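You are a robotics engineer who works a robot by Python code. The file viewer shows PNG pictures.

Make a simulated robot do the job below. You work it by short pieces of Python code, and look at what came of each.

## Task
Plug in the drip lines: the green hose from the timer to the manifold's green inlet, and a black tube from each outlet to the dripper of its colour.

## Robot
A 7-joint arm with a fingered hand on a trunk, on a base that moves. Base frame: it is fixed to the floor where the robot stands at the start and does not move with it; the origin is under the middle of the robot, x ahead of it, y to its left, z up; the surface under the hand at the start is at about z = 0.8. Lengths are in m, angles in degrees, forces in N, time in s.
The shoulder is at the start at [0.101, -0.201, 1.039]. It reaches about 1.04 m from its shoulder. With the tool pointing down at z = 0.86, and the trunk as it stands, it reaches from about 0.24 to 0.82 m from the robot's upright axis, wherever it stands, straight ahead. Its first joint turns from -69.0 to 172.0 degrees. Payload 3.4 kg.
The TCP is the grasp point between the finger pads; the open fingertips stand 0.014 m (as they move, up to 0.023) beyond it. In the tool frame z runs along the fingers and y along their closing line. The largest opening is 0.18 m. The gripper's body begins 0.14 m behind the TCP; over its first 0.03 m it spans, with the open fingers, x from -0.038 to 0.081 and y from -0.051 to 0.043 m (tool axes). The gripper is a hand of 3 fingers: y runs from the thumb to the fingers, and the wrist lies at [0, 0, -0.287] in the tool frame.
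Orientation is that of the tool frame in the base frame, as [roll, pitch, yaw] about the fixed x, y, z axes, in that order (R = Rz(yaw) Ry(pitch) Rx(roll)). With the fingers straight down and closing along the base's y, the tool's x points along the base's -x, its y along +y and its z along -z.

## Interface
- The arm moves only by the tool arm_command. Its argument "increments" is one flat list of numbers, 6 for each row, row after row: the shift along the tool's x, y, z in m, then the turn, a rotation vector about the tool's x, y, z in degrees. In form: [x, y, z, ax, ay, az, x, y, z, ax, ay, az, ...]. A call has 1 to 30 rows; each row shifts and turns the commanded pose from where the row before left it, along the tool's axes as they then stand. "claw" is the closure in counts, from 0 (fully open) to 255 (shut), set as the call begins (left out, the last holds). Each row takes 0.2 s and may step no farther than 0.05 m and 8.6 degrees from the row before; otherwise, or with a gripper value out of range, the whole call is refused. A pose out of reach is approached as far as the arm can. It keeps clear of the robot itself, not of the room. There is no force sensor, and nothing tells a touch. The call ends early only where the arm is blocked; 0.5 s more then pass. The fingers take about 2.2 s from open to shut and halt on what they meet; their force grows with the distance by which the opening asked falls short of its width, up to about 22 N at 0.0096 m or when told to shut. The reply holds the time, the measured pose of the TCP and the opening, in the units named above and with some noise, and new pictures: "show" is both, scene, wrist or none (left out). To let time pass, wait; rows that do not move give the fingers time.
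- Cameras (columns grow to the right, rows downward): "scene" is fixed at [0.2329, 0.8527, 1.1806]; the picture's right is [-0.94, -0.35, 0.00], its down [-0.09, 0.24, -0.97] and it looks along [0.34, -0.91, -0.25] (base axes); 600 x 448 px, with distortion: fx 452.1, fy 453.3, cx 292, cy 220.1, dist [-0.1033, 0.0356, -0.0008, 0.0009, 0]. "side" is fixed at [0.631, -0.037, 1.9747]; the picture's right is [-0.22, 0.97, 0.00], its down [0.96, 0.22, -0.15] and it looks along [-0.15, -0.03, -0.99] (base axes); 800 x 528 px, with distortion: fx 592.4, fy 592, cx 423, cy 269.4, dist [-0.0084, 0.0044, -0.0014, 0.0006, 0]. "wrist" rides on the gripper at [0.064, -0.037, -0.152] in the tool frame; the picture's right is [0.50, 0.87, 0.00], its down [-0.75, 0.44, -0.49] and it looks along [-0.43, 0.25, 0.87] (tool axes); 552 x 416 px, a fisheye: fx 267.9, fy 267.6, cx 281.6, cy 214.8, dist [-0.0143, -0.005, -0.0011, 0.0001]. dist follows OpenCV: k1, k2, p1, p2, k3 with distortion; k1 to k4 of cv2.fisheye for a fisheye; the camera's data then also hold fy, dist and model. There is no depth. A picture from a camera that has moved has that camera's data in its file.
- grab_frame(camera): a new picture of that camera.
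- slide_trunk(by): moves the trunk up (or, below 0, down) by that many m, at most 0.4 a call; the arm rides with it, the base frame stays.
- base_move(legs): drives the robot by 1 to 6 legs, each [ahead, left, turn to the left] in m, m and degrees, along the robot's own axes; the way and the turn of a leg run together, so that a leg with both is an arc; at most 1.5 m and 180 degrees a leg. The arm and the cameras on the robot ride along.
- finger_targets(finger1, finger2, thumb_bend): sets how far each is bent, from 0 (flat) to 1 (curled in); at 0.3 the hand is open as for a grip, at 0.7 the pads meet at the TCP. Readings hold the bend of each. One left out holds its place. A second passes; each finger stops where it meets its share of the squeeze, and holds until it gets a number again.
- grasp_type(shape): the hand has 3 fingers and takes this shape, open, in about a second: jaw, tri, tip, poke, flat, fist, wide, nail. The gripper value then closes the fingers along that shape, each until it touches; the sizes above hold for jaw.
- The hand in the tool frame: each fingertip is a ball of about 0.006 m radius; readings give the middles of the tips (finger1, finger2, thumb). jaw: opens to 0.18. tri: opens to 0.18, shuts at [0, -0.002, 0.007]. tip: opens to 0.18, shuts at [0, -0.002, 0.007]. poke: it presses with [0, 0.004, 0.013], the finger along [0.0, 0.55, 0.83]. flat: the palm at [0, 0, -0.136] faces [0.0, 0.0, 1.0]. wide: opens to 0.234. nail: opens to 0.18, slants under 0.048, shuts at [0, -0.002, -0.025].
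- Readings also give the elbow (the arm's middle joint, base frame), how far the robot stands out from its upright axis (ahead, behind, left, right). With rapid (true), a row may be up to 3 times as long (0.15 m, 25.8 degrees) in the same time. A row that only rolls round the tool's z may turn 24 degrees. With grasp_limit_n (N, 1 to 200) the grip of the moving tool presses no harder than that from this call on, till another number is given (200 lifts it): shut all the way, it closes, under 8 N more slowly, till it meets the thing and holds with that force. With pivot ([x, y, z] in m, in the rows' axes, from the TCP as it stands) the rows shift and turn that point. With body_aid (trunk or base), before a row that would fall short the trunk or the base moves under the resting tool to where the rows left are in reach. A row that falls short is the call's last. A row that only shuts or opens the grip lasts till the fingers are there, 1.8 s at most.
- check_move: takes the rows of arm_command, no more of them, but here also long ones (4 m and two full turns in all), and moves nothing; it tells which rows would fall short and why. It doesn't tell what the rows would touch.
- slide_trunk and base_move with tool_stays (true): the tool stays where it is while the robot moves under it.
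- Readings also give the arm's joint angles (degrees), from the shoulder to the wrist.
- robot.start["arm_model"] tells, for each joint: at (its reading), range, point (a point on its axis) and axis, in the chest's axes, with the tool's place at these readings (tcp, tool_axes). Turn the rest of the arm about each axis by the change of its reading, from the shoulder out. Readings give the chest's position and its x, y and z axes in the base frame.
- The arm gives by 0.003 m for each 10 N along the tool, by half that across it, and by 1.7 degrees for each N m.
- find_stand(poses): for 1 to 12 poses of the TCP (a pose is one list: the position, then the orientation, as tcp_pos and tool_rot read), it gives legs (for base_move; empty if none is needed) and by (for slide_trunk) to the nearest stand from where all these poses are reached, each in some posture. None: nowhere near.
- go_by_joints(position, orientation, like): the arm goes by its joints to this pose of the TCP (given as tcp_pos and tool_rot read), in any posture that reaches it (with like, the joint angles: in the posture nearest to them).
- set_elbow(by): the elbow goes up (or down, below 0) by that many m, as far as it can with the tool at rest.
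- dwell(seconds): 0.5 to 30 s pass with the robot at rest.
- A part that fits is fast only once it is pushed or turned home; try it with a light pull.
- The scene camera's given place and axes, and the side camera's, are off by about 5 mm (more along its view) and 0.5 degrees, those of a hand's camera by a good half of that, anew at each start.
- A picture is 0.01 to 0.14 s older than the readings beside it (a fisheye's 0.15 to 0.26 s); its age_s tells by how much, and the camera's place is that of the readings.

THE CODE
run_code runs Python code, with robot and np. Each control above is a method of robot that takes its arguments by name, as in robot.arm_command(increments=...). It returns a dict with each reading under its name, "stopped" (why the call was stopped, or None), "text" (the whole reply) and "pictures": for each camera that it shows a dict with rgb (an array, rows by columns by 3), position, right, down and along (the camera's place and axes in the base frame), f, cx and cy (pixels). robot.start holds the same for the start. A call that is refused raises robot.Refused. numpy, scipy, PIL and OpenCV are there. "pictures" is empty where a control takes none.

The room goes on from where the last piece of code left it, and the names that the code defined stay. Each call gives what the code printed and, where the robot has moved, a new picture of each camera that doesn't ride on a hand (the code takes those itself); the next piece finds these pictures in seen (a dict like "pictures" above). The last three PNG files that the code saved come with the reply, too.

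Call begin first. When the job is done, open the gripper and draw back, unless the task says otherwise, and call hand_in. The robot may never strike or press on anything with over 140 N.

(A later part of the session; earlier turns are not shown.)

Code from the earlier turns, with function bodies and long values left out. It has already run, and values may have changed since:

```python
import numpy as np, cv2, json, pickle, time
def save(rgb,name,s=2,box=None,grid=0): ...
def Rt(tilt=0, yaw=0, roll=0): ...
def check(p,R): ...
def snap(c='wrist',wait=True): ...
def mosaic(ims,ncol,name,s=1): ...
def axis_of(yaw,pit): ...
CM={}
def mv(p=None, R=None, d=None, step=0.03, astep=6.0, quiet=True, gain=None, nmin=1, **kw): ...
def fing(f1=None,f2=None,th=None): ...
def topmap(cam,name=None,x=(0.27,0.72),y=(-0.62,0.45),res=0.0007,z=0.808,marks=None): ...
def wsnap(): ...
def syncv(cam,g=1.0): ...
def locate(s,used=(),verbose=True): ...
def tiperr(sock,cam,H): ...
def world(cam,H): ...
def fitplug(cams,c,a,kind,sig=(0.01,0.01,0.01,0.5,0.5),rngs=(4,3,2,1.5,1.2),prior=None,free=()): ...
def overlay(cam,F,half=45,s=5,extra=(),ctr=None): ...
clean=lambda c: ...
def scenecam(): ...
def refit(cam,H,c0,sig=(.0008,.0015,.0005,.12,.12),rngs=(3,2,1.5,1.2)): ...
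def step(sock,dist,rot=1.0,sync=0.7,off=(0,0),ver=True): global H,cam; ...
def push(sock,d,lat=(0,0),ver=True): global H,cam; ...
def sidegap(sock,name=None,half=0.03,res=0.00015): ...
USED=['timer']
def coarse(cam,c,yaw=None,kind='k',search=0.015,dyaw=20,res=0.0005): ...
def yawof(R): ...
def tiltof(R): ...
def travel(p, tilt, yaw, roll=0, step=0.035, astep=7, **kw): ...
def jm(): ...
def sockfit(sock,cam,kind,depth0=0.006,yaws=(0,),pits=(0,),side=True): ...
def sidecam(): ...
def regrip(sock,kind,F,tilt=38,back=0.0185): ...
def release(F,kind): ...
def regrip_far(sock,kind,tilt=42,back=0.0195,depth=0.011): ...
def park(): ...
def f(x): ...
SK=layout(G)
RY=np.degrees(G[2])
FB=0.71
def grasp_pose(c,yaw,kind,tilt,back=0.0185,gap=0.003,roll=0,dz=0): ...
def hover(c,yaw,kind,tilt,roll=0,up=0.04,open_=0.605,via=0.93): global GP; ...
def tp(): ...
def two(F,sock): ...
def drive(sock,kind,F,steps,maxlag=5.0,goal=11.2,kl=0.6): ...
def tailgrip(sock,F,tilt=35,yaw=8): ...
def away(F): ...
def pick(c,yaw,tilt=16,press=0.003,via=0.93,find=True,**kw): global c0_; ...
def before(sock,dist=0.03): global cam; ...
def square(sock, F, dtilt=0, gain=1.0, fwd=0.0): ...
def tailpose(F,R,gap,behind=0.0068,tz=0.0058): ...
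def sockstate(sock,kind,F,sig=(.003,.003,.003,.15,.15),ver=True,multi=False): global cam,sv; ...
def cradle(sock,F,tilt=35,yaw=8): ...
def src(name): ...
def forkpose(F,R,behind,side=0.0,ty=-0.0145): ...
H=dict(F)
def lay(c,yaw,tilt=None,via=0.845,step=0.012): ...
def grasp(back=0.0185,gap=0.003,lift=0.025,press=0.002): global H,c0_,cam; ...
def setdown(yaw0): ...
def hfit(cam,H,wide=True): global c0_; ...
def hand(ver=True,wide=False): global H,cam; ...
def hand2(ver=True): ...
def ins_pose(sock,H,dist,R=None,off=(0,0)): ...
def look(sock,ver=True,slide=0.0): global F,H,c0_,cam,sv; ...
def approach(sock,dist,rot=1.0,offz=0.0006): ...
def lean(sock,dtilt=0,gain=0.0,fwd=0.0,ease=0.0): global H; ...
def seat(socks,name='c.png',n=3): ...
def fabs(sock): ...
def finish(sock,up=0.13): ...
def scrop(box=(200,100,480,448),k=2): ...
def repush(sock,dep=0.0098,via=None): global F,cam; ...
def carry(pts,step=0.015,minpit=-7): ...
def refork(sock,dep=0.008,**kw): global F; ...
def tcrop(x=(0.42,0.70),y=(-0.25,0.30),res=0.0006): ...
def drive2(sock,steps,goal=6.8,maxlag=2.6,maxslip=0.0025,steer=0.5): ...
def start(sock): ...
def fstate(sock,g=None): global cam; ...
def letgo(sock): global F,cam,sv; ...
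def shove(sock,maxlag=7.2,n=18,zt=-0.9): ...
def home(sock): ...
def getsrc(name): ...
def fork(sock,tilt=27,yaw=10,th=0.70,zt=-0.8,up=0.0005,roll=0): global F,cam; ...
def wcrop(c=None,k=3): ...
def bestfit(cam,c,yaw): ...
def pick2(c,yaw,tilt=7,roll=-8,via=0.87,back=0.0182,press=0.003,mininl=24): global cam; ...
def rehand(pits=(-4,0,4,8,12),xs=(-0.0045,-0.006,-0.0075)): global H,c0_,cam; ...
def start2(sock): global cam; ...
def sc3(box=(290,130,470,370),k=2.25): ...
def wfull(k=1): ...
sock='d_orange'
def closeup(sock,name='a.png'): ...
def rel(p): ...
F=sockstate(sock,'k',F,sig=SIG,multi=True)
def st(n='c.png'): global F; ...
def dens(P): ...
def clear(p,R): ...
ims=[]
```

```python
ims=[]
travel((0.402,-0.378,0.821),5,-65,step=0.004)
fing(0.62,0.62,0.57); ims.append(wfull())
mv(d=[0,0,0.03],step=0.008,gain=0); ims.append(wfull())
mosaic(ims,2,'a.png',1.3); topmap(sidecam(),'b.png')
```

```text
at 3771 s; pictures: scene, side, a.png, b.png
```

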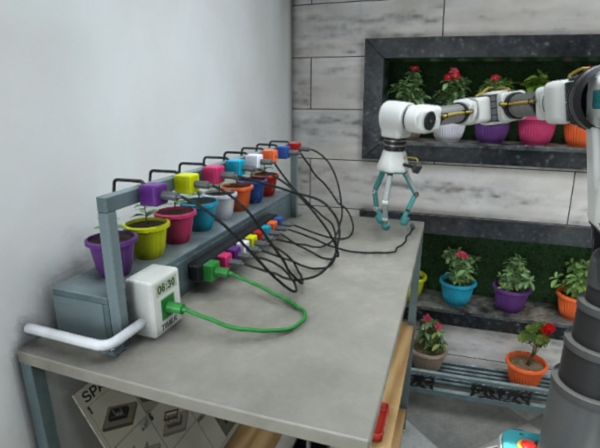

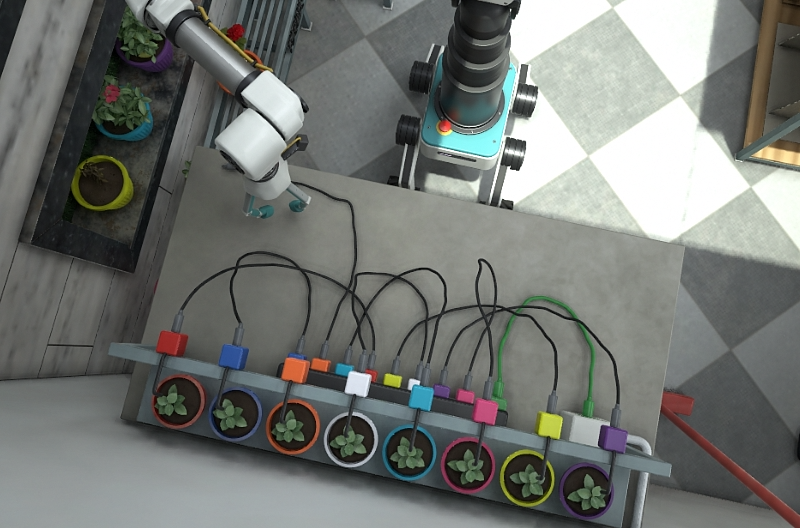

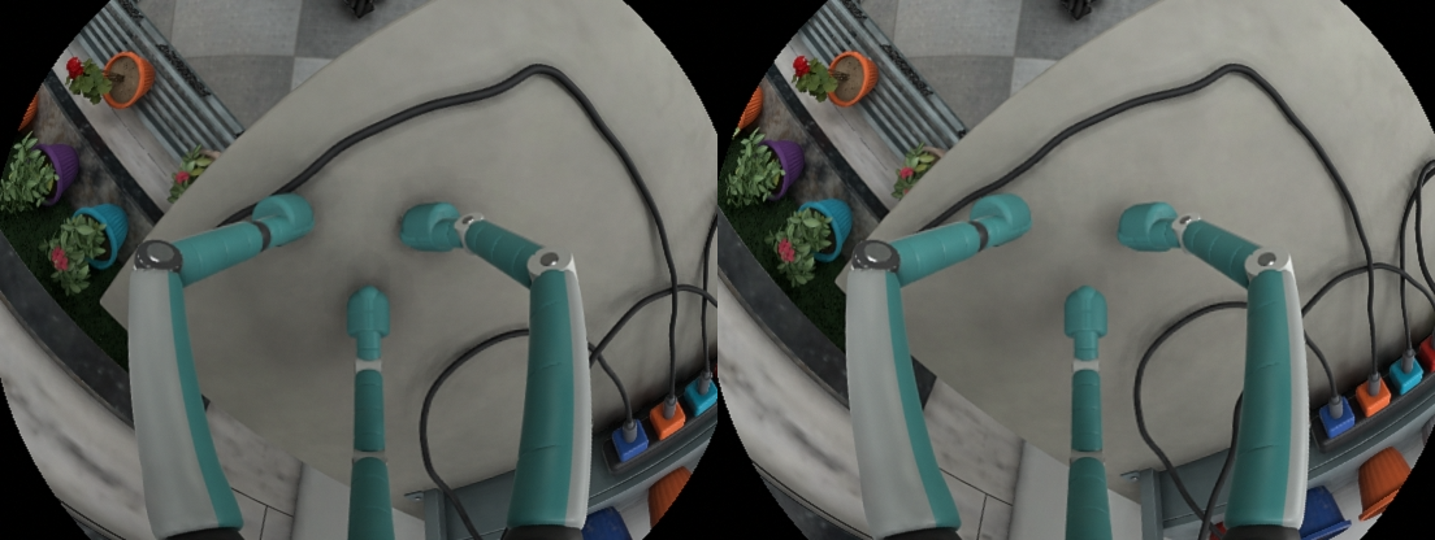

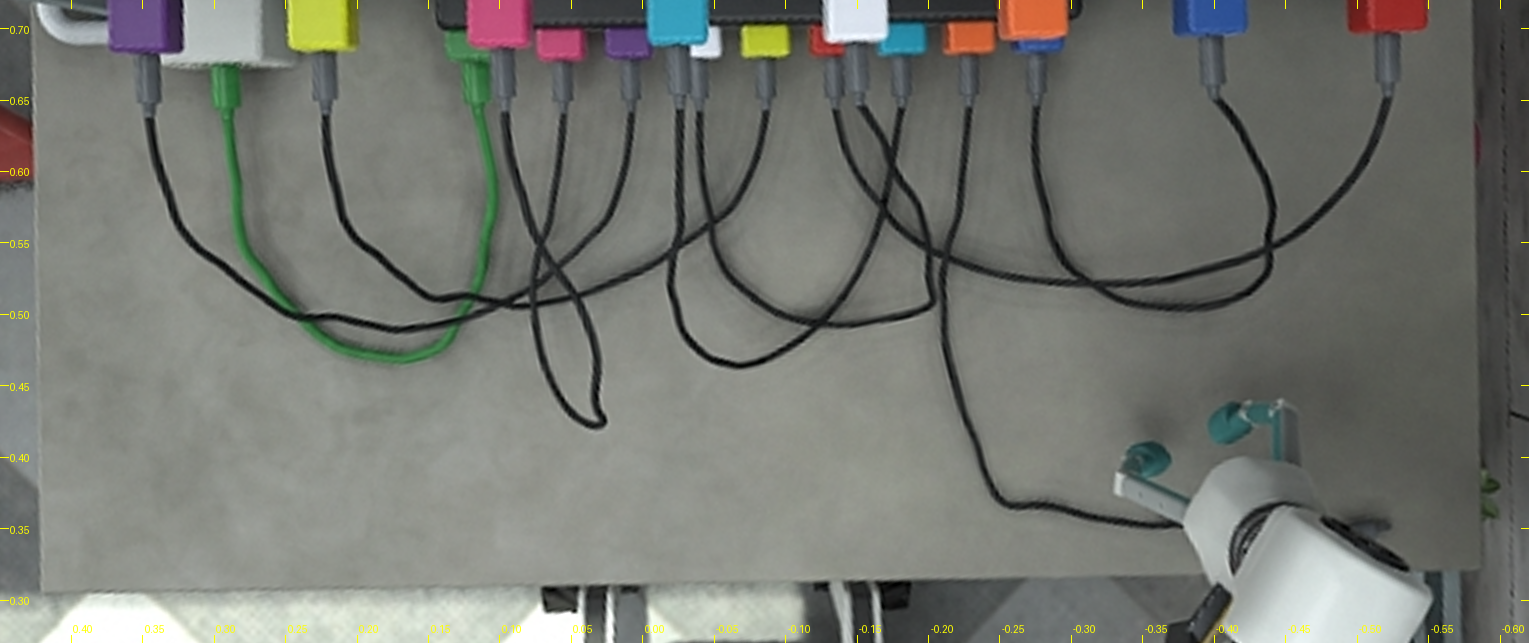

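```python
fing(FB,FB,0.605)
travel((0.40,-0.36,0.90),7,-75,step=0.015)
sv=sidecam(); topmap(sv,'b.png')
sc_,c,yaw=coarse(sv,[0.352,-0.505],-90,'k',search=0.015,dyaw=25); print(sc_,c,yaw)
cam=wsnap(); print(coarse(clean(cam),c[:2],yaw,'k',search=0.01,dyaw=15)); save(cam['rgb'],'a.png',1.5)
p,R=grasp_pose(c,yaw,'k',7,0.018,0.003,-8); print(check(p,R))
```

```text
0.07820190489292145 [ 0.344  -0.4995  0.8055] -79.0
(0.0168406143784523, array([ 0.333 , -0.504 ,  0.8055]), -80.0)
every row is in reach
fingertips at the last pose, as now bent (base frame): [[0.358, -0.486, 0.808], [0.36, -0.496, 0.809], [0.329, -0.497, 0.812]]
at 3774 s; pictures: scene, side, b.png, a.png
```

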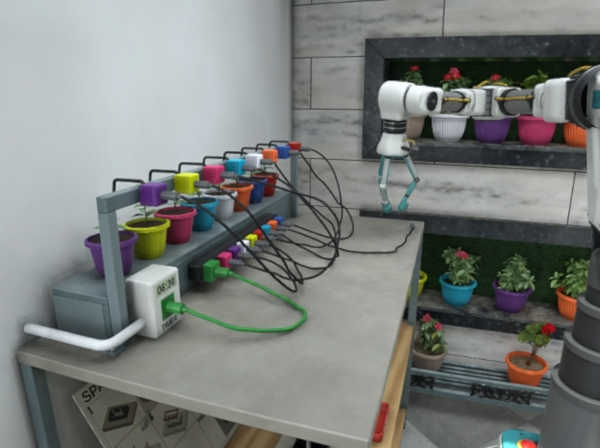

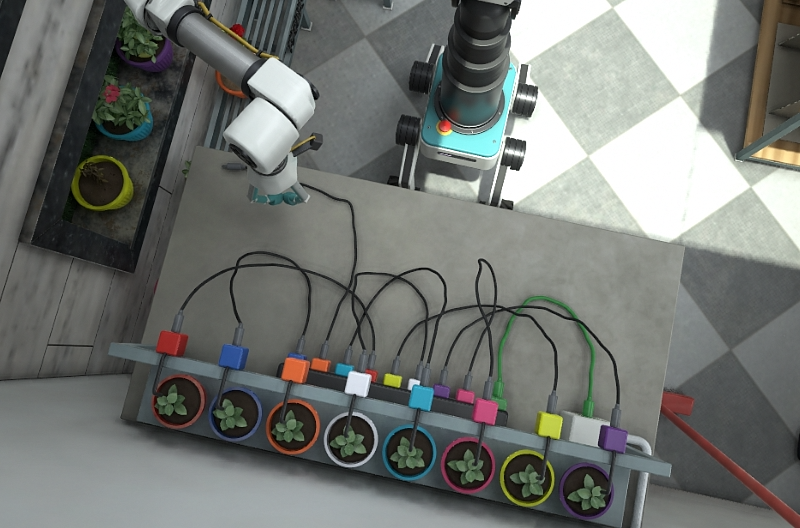

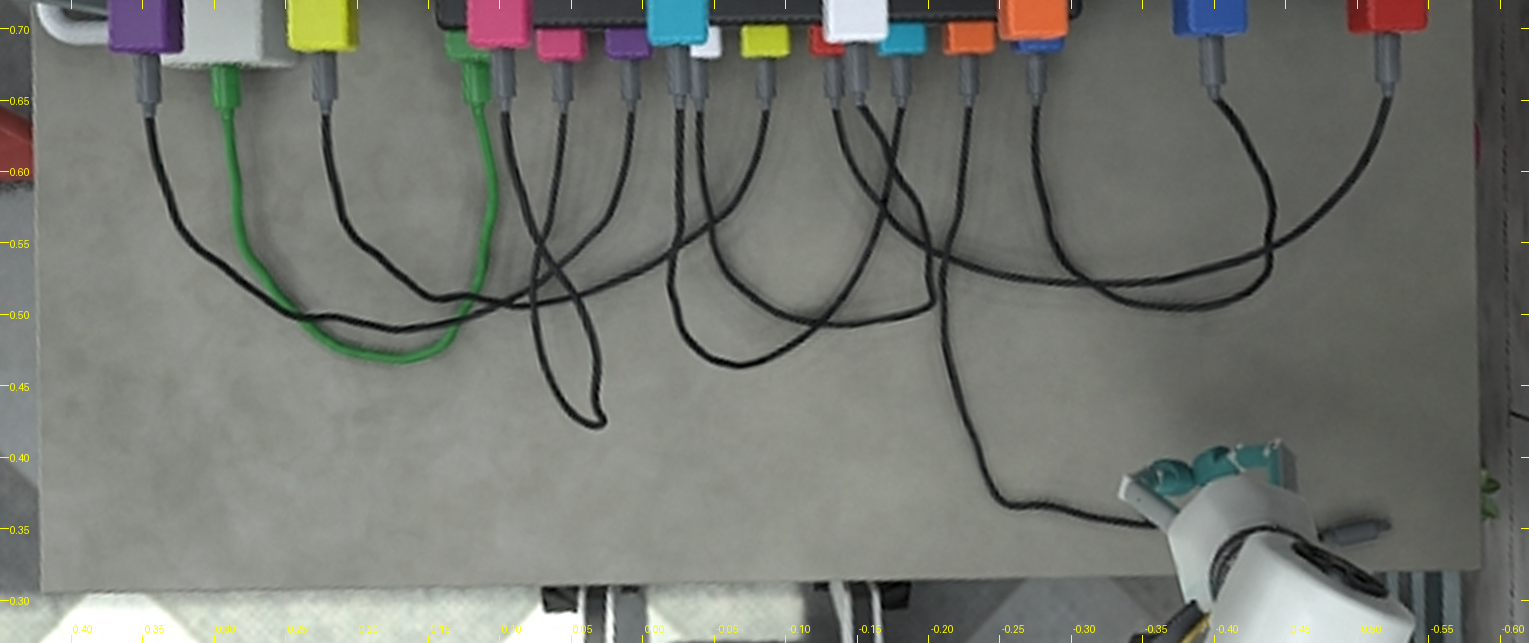

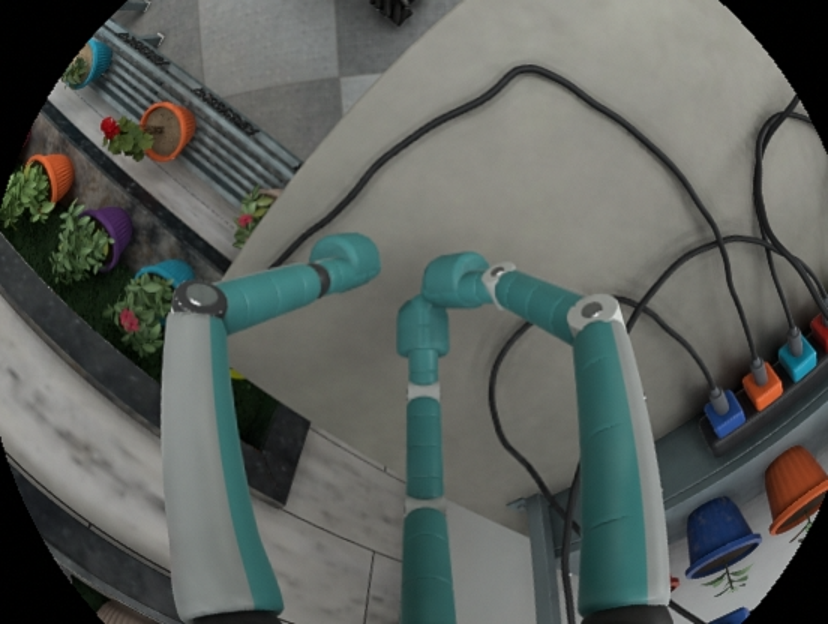

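```python
pick2(np.array([0.345,-0.4995]),-79,via=0.87,back=0.0178); print(tp())
```

```text
hover c [ 0.3457 -0.4989  0.8055] yaw -78.4 pit 0.0 sd [0.07 0.14 0.2 ] [0.3 0.5] inl 34
score 0.086 shift [ 0.7  0.6 -0. ] J (array([ 88.1,  77.5, -87.4, 125.6,  84.8, -98.3,  36.8]), np.float64(16.700000000000003)) elbow [0.0746, -0.6396, 1.1597]
best c [ 0.3456 -0.4989  0.8055] yaw -78.3 pit 0.0 sd [0.07 0.14 0.2 ] [0.3 0.5] inl 35
down lag [0.6 0.3 0.5]
in tool [ -5.5 -12.3  13.9] [-0.994 -0.006  0.113] inl 25 tips [5.4, 1.6, 5.8, -5.6, 2.7, 7.5, -0.2, -29.3, 6.5]
press lag [-0.5  0.8  0.8] [3.9, 1.3, 6.0, -6.8, 1.5, 5.8, -0.2, -29.3, 6.5]
closed lag [1.1 1.5 2.1] [4.8, 0.1, 6.0, -3.5, 1.0, 6.9, 0.6, -19.8, 11.4]
closed c [-0.0069 -0.0093  0.0119] yaw -183.9 pit 3.5 sd [0.44 0.22 0.89] [0.6 0.7] inl 17
lag [1.1 1.5 2.1] tips [4.8, 0.1, 6.0, -3.5, 1.0, 6.9, 0.6, -19.8, 11.4]
H [-6.5 -9.9 12.3] 174.3 3.4 inl 22 [5.0, -0.8, 5.9, -4.6, -0.9, 5.6, -0.3, -22.1, 10.8] Jm 18
[5.0, -0.8, 5.9, -4.6, -0.9, 5.6, -0.3, -22.1, 10.8]
at 3794 s; pictures: scene, side, a.png
```

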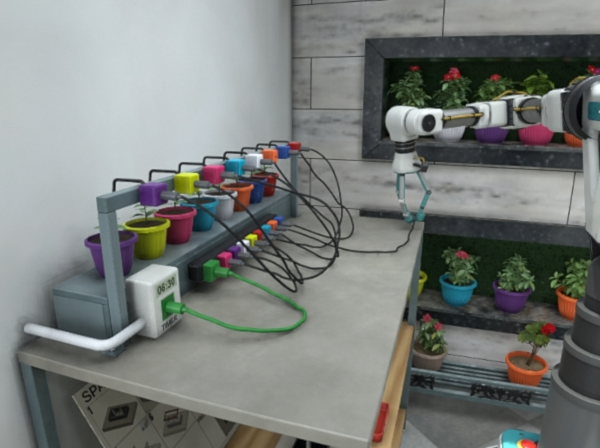

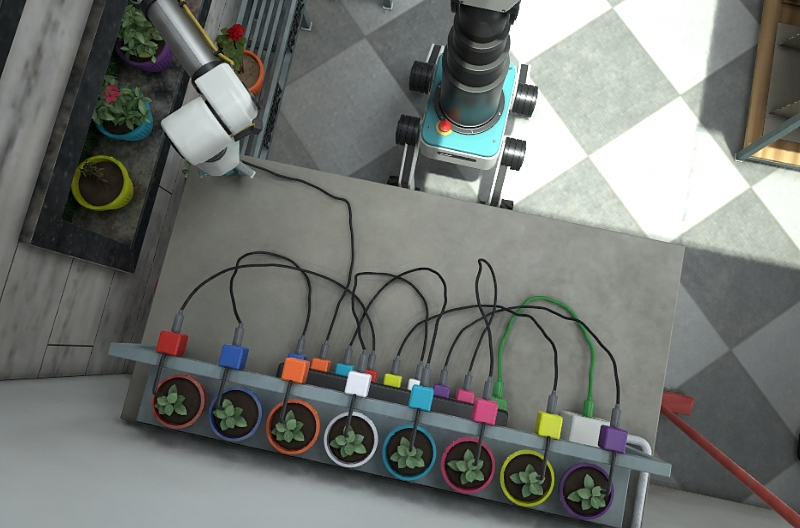

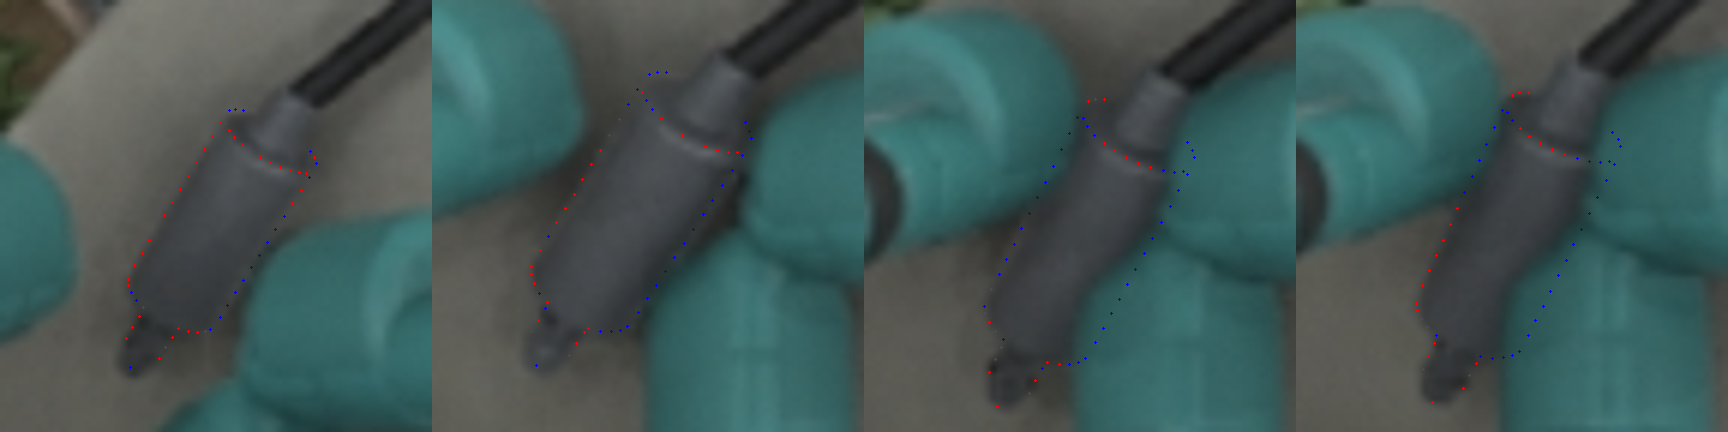

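```python
ok=carry([((0.385,-0.48,0.85),7,-60),((0.42,-0.46,0.86),7,-35)],step=0.01); print(ok); rehand(); print(tp())
```

```text
H [-6.5 -9.9 12.1] 174.6 3.0 inl 20 [5.0, -0.8, 5.9, -4.6, -0.9, 5.6, -0.3, -22.1, 10.8] Jm 15
H [ -6.5 -10.   12.3] 174.1 3.4 inl 22 [5.0, -0.8, 5.9, -4.6, -0.9, 5.6, -0.3, -22.1, 10.8] Jm 18
True
[ -6.3 -10.1  11.9] 173.9 3.7 inl 23.2
[ -6.3 -10.1  11.8] 173.9 3.8 inl 23.2
[ -6.4 -10.1  11.9] 173.9 3.7 inl 22.3
[ -6.4 -10.1  11.9] 173.9 3.6 inl 22.2
[5.0, -0.8, 5.9, -4.6, -0.9, 5.6, -0.3, -22.1, 10.8]
at 3800 s; pictures: scene, side, a.png
```

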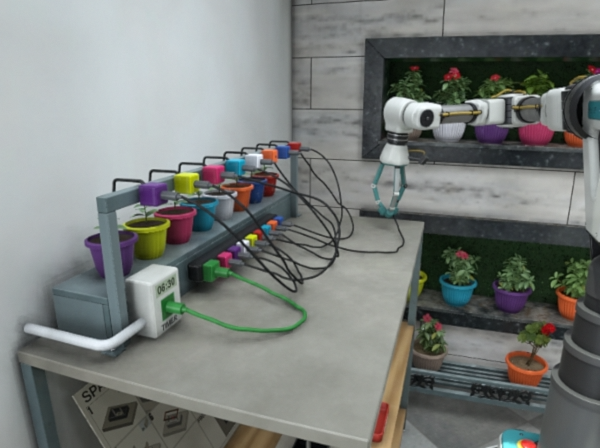

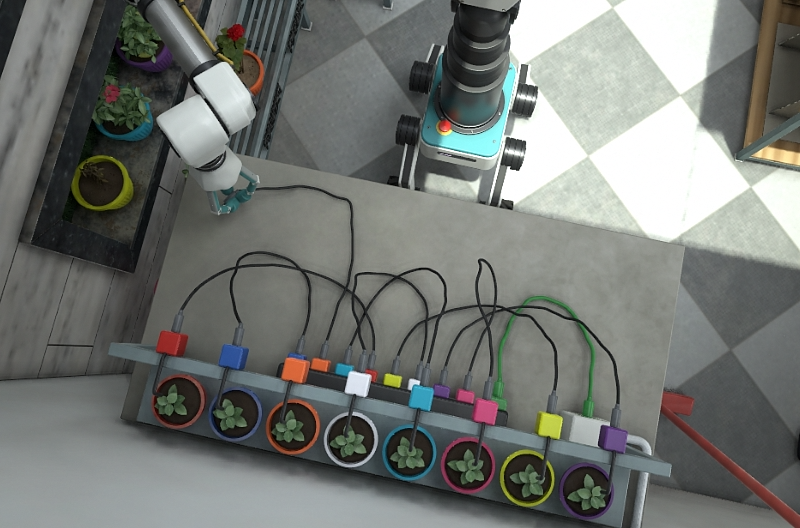

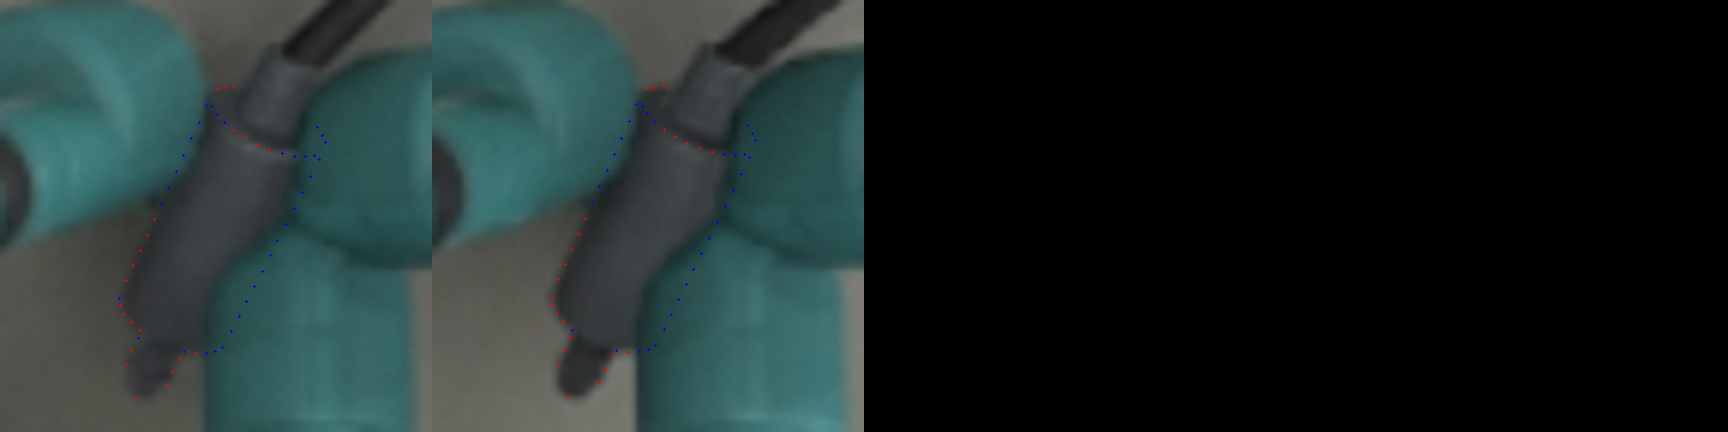

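```python
ok=carry([((0.42,-0.42,0.93),5,-22),((0.44,-0.35,0.995),5,-10),((0.49,-0.27,1.05),5,-5),((0.555,-0.222,1.062),4,-4),((0.598,-0.222,1.056),4,-5)],step=0.012); print(ok)
save(snap()['rgb'],'b.png',1.5)
```

```text
H [ -6.4 -10.1  12. ] 174.2 3.2 inl 21 [5.0, -0.8, 5.9, -4.6, -0.9, 5.6, -0.3, -22.1, 10.8] Jm 18
H [ -6.3 -10.1  12.1] 174.1 3.6 inl 23 [5.0, -0.8, 5.9, -4.6, -0.9, 5.6, -0.3, -22.1, 10.8] Jm 13
H [ -6.9 -10.6  11.9] 173.4 1.2 inl 17 [5.0, -0.8, 5.9, -4.6, -0.9, 5.6, -0.3, -22.1, 10.8] Jm 11
H [-6.5 -9.8 11.8] 174.5 1.6 inl 16 [5.0, -0.8, 5.9, -4.6, -0.9, 5.6, -0.3, -22.1, 10.8] Jm 13
H [ -6.4 -10.1  12.1] 177.2 3.7 inl 18 [5.0, -0.8, 5.9, -4.6, -0.9, 5.6, -0.3, -22.1, 10.8] Jm 14
True
at 3818 s; pictures: scene, side, a.png, b.png
```

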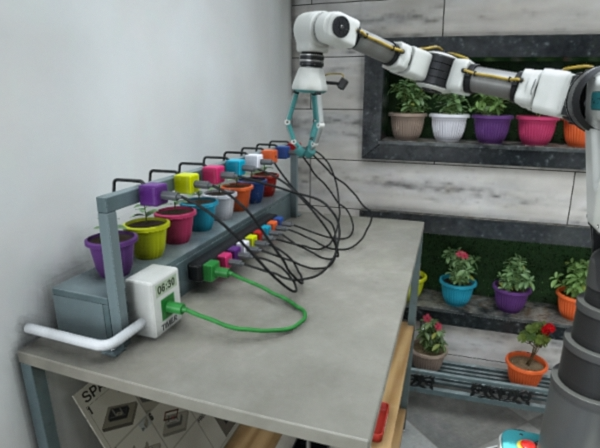

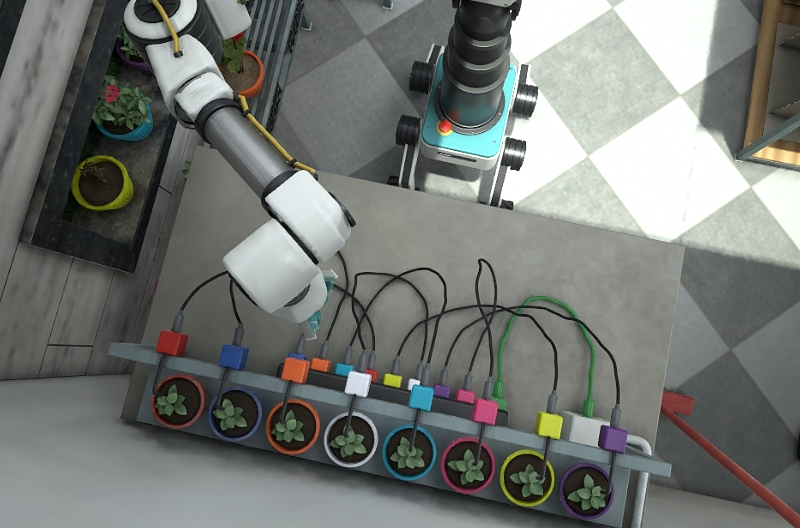

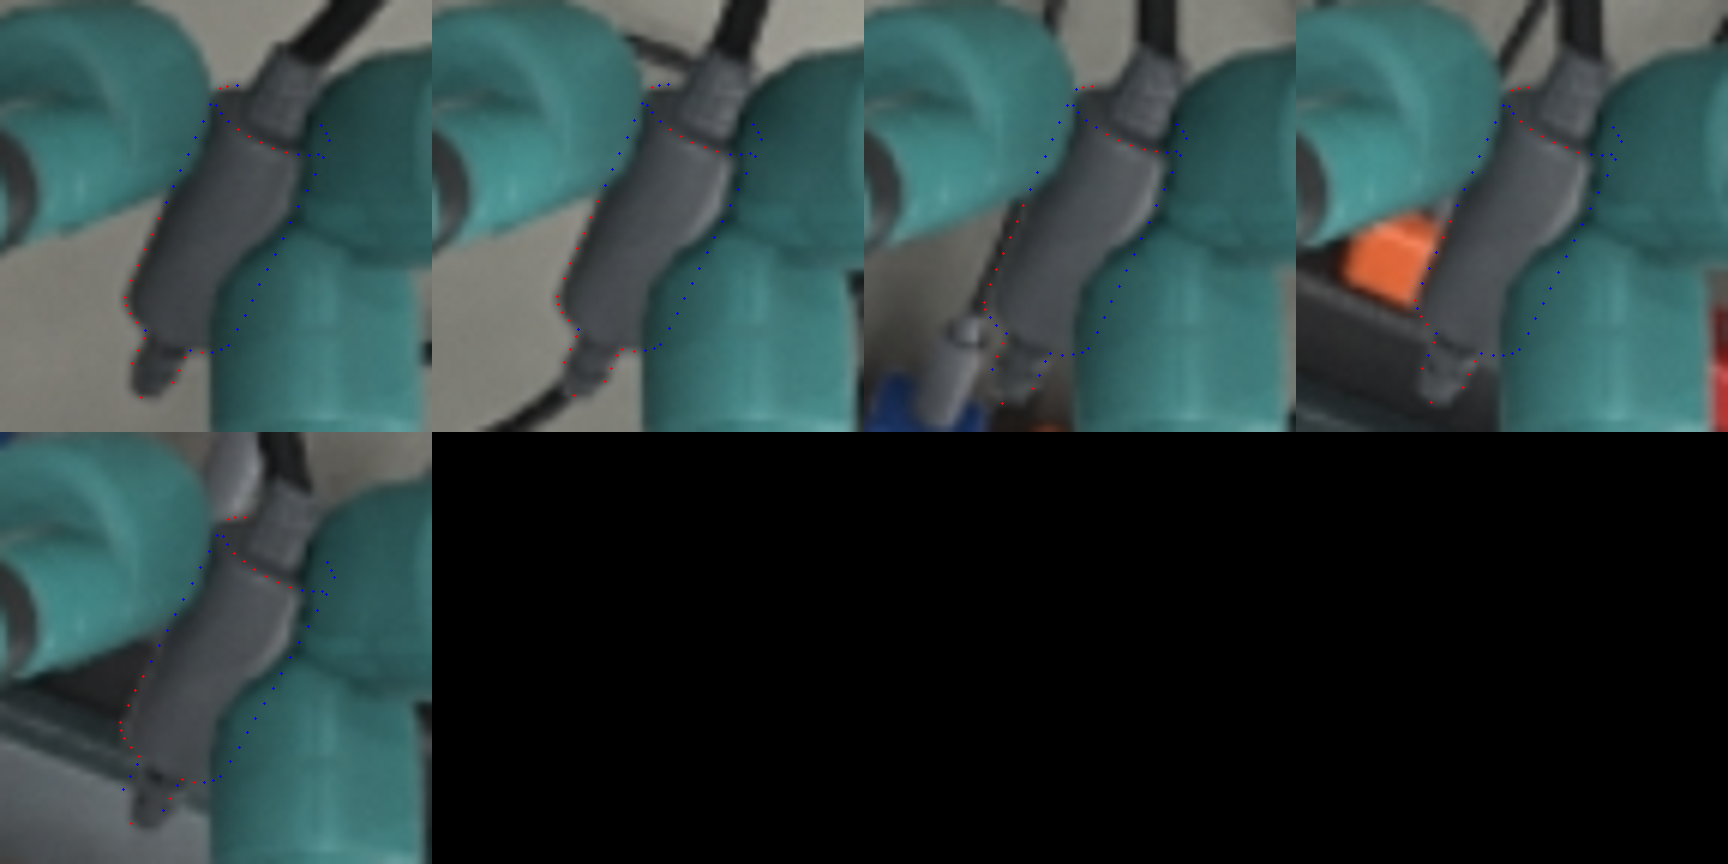

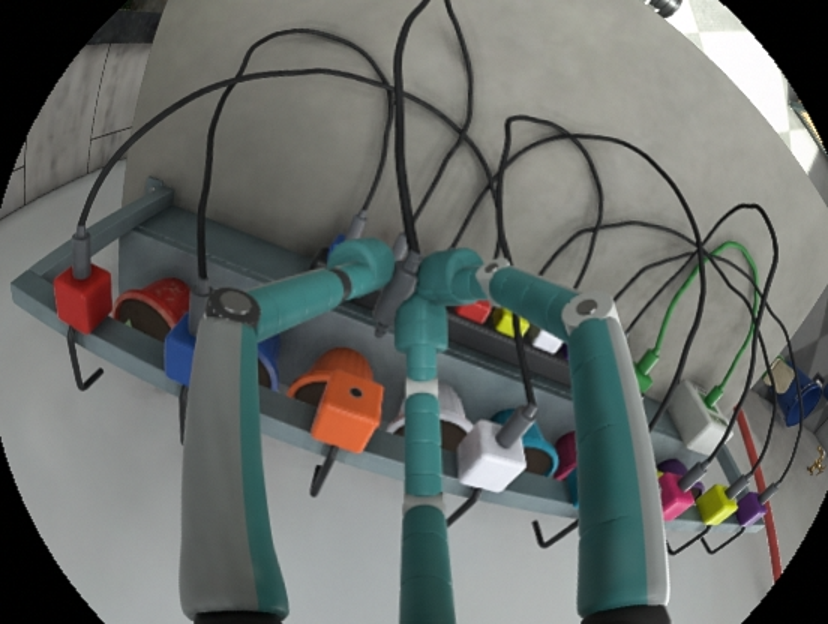

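```python
H0=dict(H); H0['c']=np.array([-0.0064,-0.0101,0.012]); 
ya,pi=np.radians(174.1),np.radians(3.3); H0['a']=axis_of(ya,pi); H0['yaw']=174.1; H0['pit']=3.3
print(H['a'],H['yaw'],H['pit'],H0['a'])
H=dict(H0); c0_=H0['c'].copy()
p,R=ins_pose(sock,H,0.03); mv(p,R,step=0.012,astep=4); 
cam=locate(snap(),USED,verbose=False); print('before',tiperr(sock,cam,H),cam['n']); syncv(cam)
p,R=ins_pose(sock,H,0.016,None,(0,0.0006)); mv(p,R,step=0.004,astep=1.5,gain=0,nmin=2)
im=hand(); cam=locate(snap(),USED,verbose=False); print(tiperr(sock,cam,H),tiperr(sock,cam,H0),cam['n'])
mosaic([overlay(cam,world(cam,H),45,6,extra=[SK[sock]]),overlay(cam,world(cam,H0),45,6,extra=[SK[sock]])],2,'a.png')
```

```text
[-0.9968  0.0483  0.0642] -182.77338641058375 3.683236574160181 [-0.9931  0.1026  0.0576]
before (array([-29.6923,  -0.9553,  -0.5897]), array([0.2307, 0.0639])) 1
H [-6.5 -9.8 12. ] 175.0 2.5 inl 22 [5.0, -0.8, 5.9, -4.6, -0.9, 5.6, -0.3, -22.1, 10.8] Jm 14
(array([-15.4282,  -0.0422,   0.6089]), array([-1.1712,  0.7458])) (array([-15.5262,   0.0989,   0.2892]), array([-0.274 , -0.0634])) 1
at 3823 s; pictures: scene, side, a.png
```

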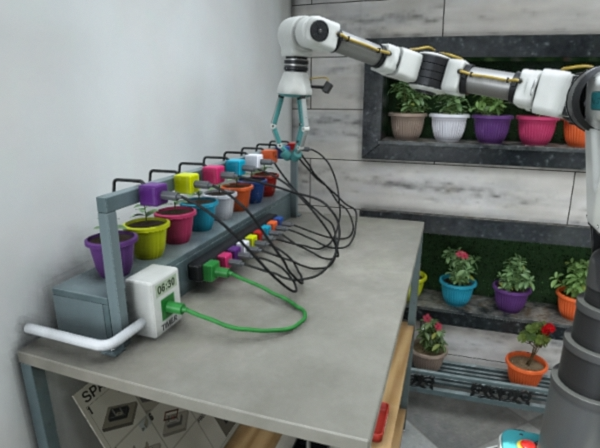

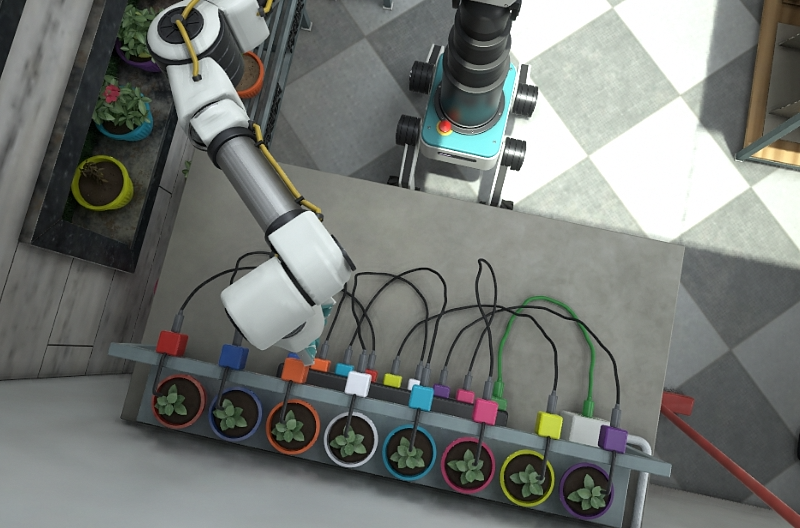

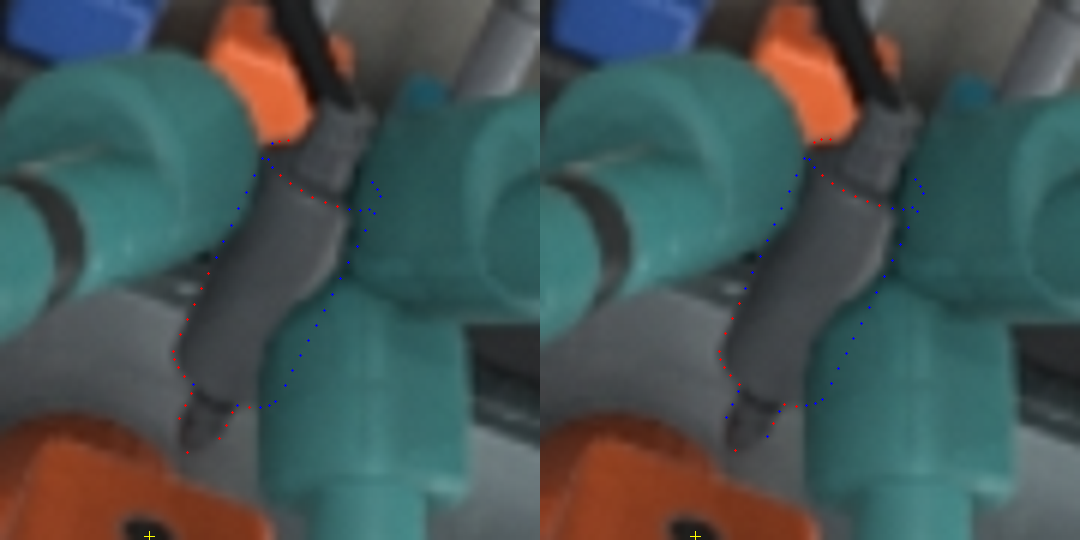

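```python
p,R=ins_pose(sock,H,0.010,CM['R'],(0,0.0006)); mv(p,R,step=0.004,astep=1.5,gain=0,nmin=2)
hand(); cam=locate(snap(),USED,verbose=False); e=cam['tp2']-CM['p']; print((e*1000).round(1),cam['n'])
if cam['n']>0: CM['p']=CM['p']+e*0.8
p,R=ins_pose(sock,H,0.002,CM['R'],(0,0.0006)); print(((p-CM['p'])*1000).round(1))
mv(p,R,step=0.003,nmin=2,gain=0); i0=look(sock)
i2=drive2(sock,[0.003,0.002,0.002,0.002,0.0015,0.0015,0.0015,0.0015],goal=7.4)
mosaic([i0]+i2,5,'a.png'); print(tp())
```

```text
H [-6.3 -9.9 11.9] 174.8 2.6 inl 20 [5.0, -0.8, 5.9, -4.6, -0.9, 5.6, -0.3, -22.1, 10.8] Jm 14
[0.  0.3 0.2] 1
[ 8.1 -0.1 -0.3]
H [ -6.3 -10.1  11.8] 174.0 2.5 inl 20 tip [-1.8  0.6  0.8] ang [-0.2  0.7] lag [0.3 0.6 0.1] n 0 tilt 3
H [-5.9 -9.8 11.8] 176.4 3.3 inl 17 tip [ 1.2  0.1 -0.1] ang [-2.6 -0. ] lag [ 0.7  0.9 -0.4] n 0 tilt 3
H [-5.9 -7.9 11.6] 179.1 1.4 inl 19 tip [3.4 0.8 0.1] ang [-5.2  1.8] lag [ 0.8  0.8 -1.2] n 0 tilt 3
H [-5.3 -8.2 11.9] 177.5 0.7 inl 20 tip [3.1 0.7 0.6] ang [-3.8  2.4] lag [-0.9  1.2 -0.4] n 0 tilt 3
H [-5.  -8.2 11.8] 175.7 1.3 inl 19 tip [5.7 0.1 0.3] ang [-2.   1.9] lag [-0.   0.2 -0.5] n 0 tilt 3
H [-4.7 -8.2 11.8] 175.7 0.2 inl 17 tip [ 6.  -0.   0.8] ang [-2.  3.] lag [-1.   0.3 -0.3] n 0 tilt 3
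H [-3.8 -8.2 11.8] 175.7 1.2 inl 17 tip [6.9 0.2 0.5] ang [-2.1  1.9] lag [-0.6  0.6 -0.2] n 0 tilt 3
[7.9, 2.9, 7.0, -0.6, 1.7, 5.7, 0.6, -19.6, 11.4]
at 3837 s; pictures: scene, side, a.png
```

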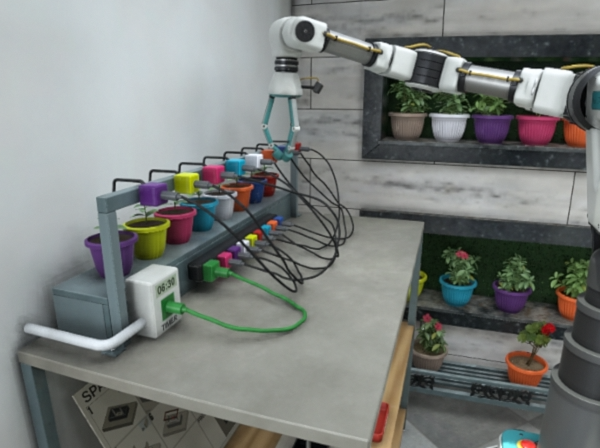

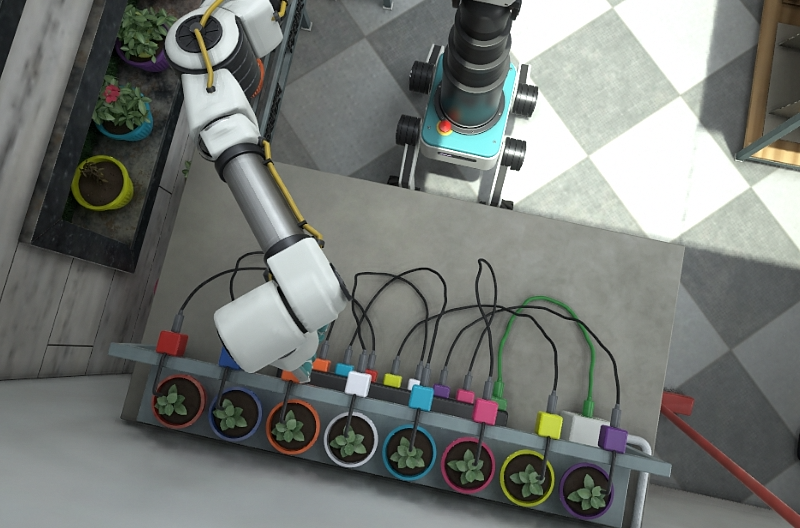

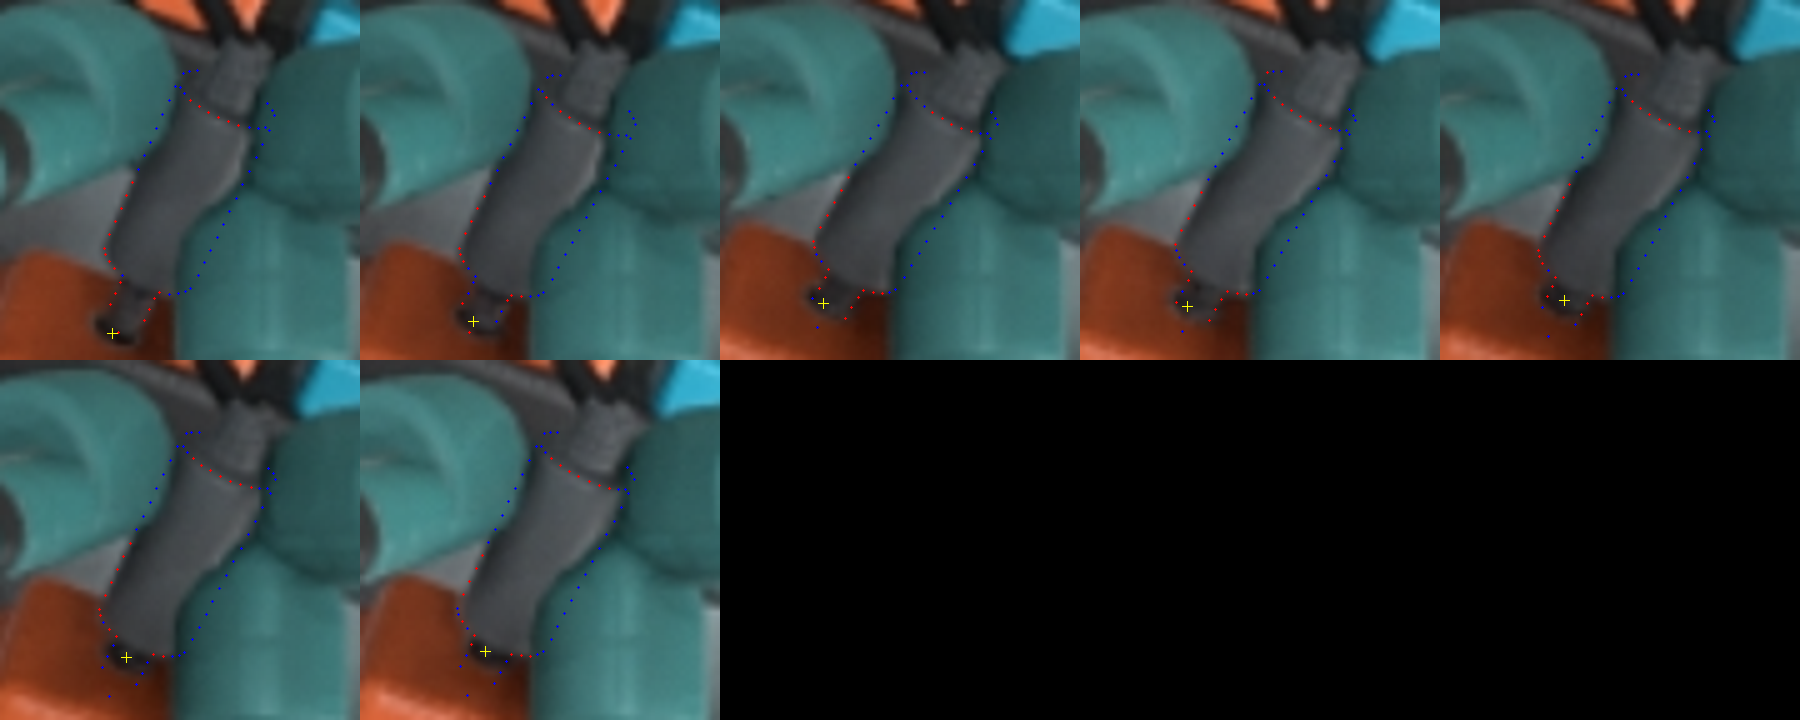

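```python
i2=drive2(sock,[0.001,0.001],goal=7.8,maxslip=0.002); mosaic(i2,2,'a.png',1.5); print(tp())
```

```text
H [-3.6 -8.1 12. ] 174.7 1.7 inl 16 tip [7.1 0.2 0.5] ang [-1.   1.4] lag [-1.2  0.2  0.3] n 0 tilt 3
H [-2.7 -8.4 12. ] 173.6 0.2 inl 16 tip [7.1 0.3 0.6] ang [0.  2.9] lag [-1.4  0.  -0.3] n 0 tilt 3
[9.4, 1.8, 8.0, 0.4, 0.3, 4.7, 0.6, -19.6, 11.4]
at 3840 s; pictures: scene, side, a.png
```

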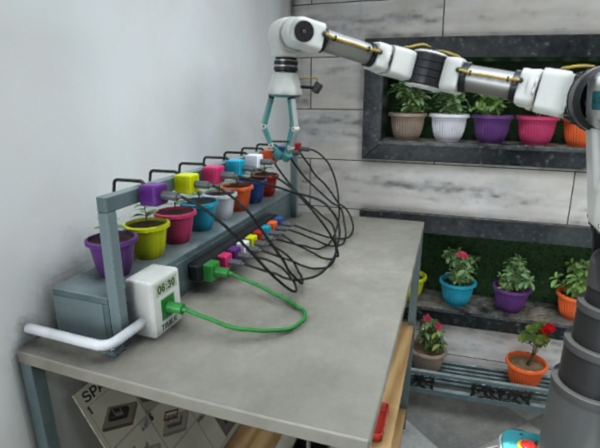

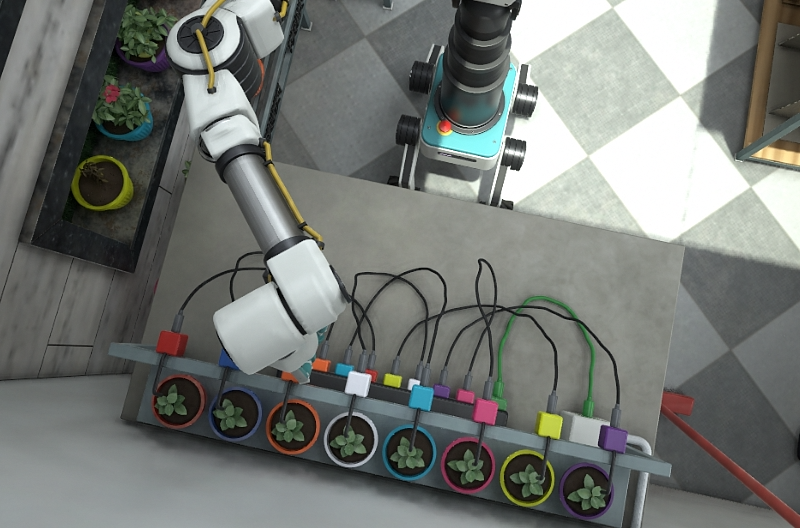

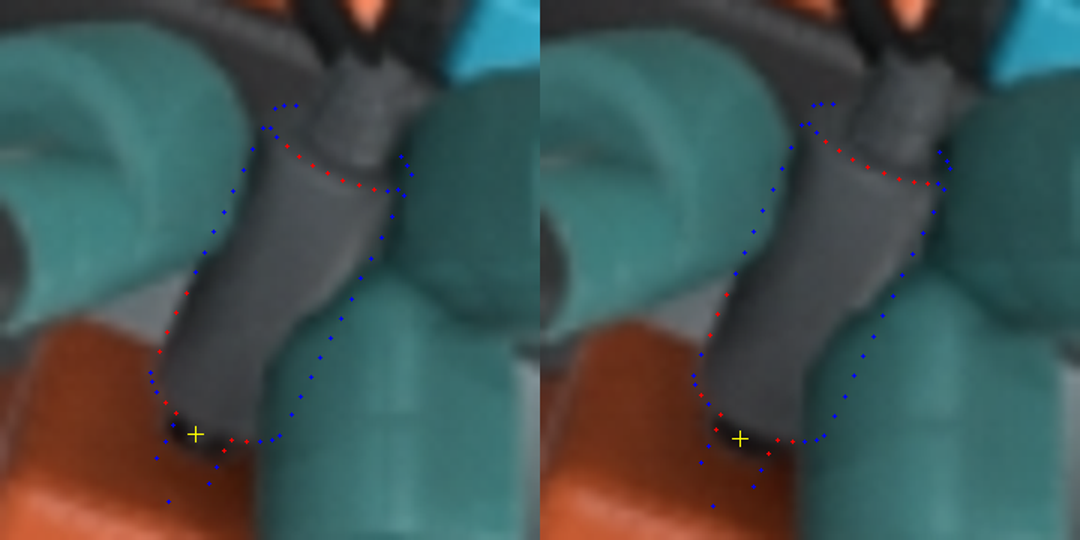

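```python
i0=letgo(sock)
R=Rt(27,RY+10); mv(forkpose(F,R,0.0075,0.005),R,step=0.004,astep=3,gain=0); fing(0.66,FB)
i1=st(); syncv(cam); i2=st()
mosaic([i0,i1,i2],2,'c.png'); closeup(sock); print(tp())
```

```text
tip [ 7.3  1.1 -0.1] ang [2.8 2.5] inl 38 lag [-0.2  0.5 -0.9] n 0 fing [[-36, 18, -6], [-23, 15, 0], [-21, -15, -2]]
   shoulder [-32.   -0.9  -1.8] tail [-40.   -1.3  -2.2] fing [[-55.3, 16.4, -9.3], [-41.9, 14.1, -2.1], [-38.5, -16.1, -3.9]]
tip [ 7.4  1.2 -0.2] ang [2.9 2.5] inl 38 lag [-0.1  0.1  0. ] n 0 fing [[-36, 19, -6], [-23, 16, 0], [-21, -15, -2]]
   shoulder [-31.9  -0.9  -1.9] tail [-39.9  -1.3  -2.2] fing [[-55.4, 16.5, -9.3], [-41.9, 14.2, -2.1], [-38.5, -16.0, -3.9]]
[12.5, 7.4, 6.7, -2.2, 2.9, 6.1, 0.1, -27.5, 6.9]
at 3850 s; pictures: scene, side, c.png, a.png
```

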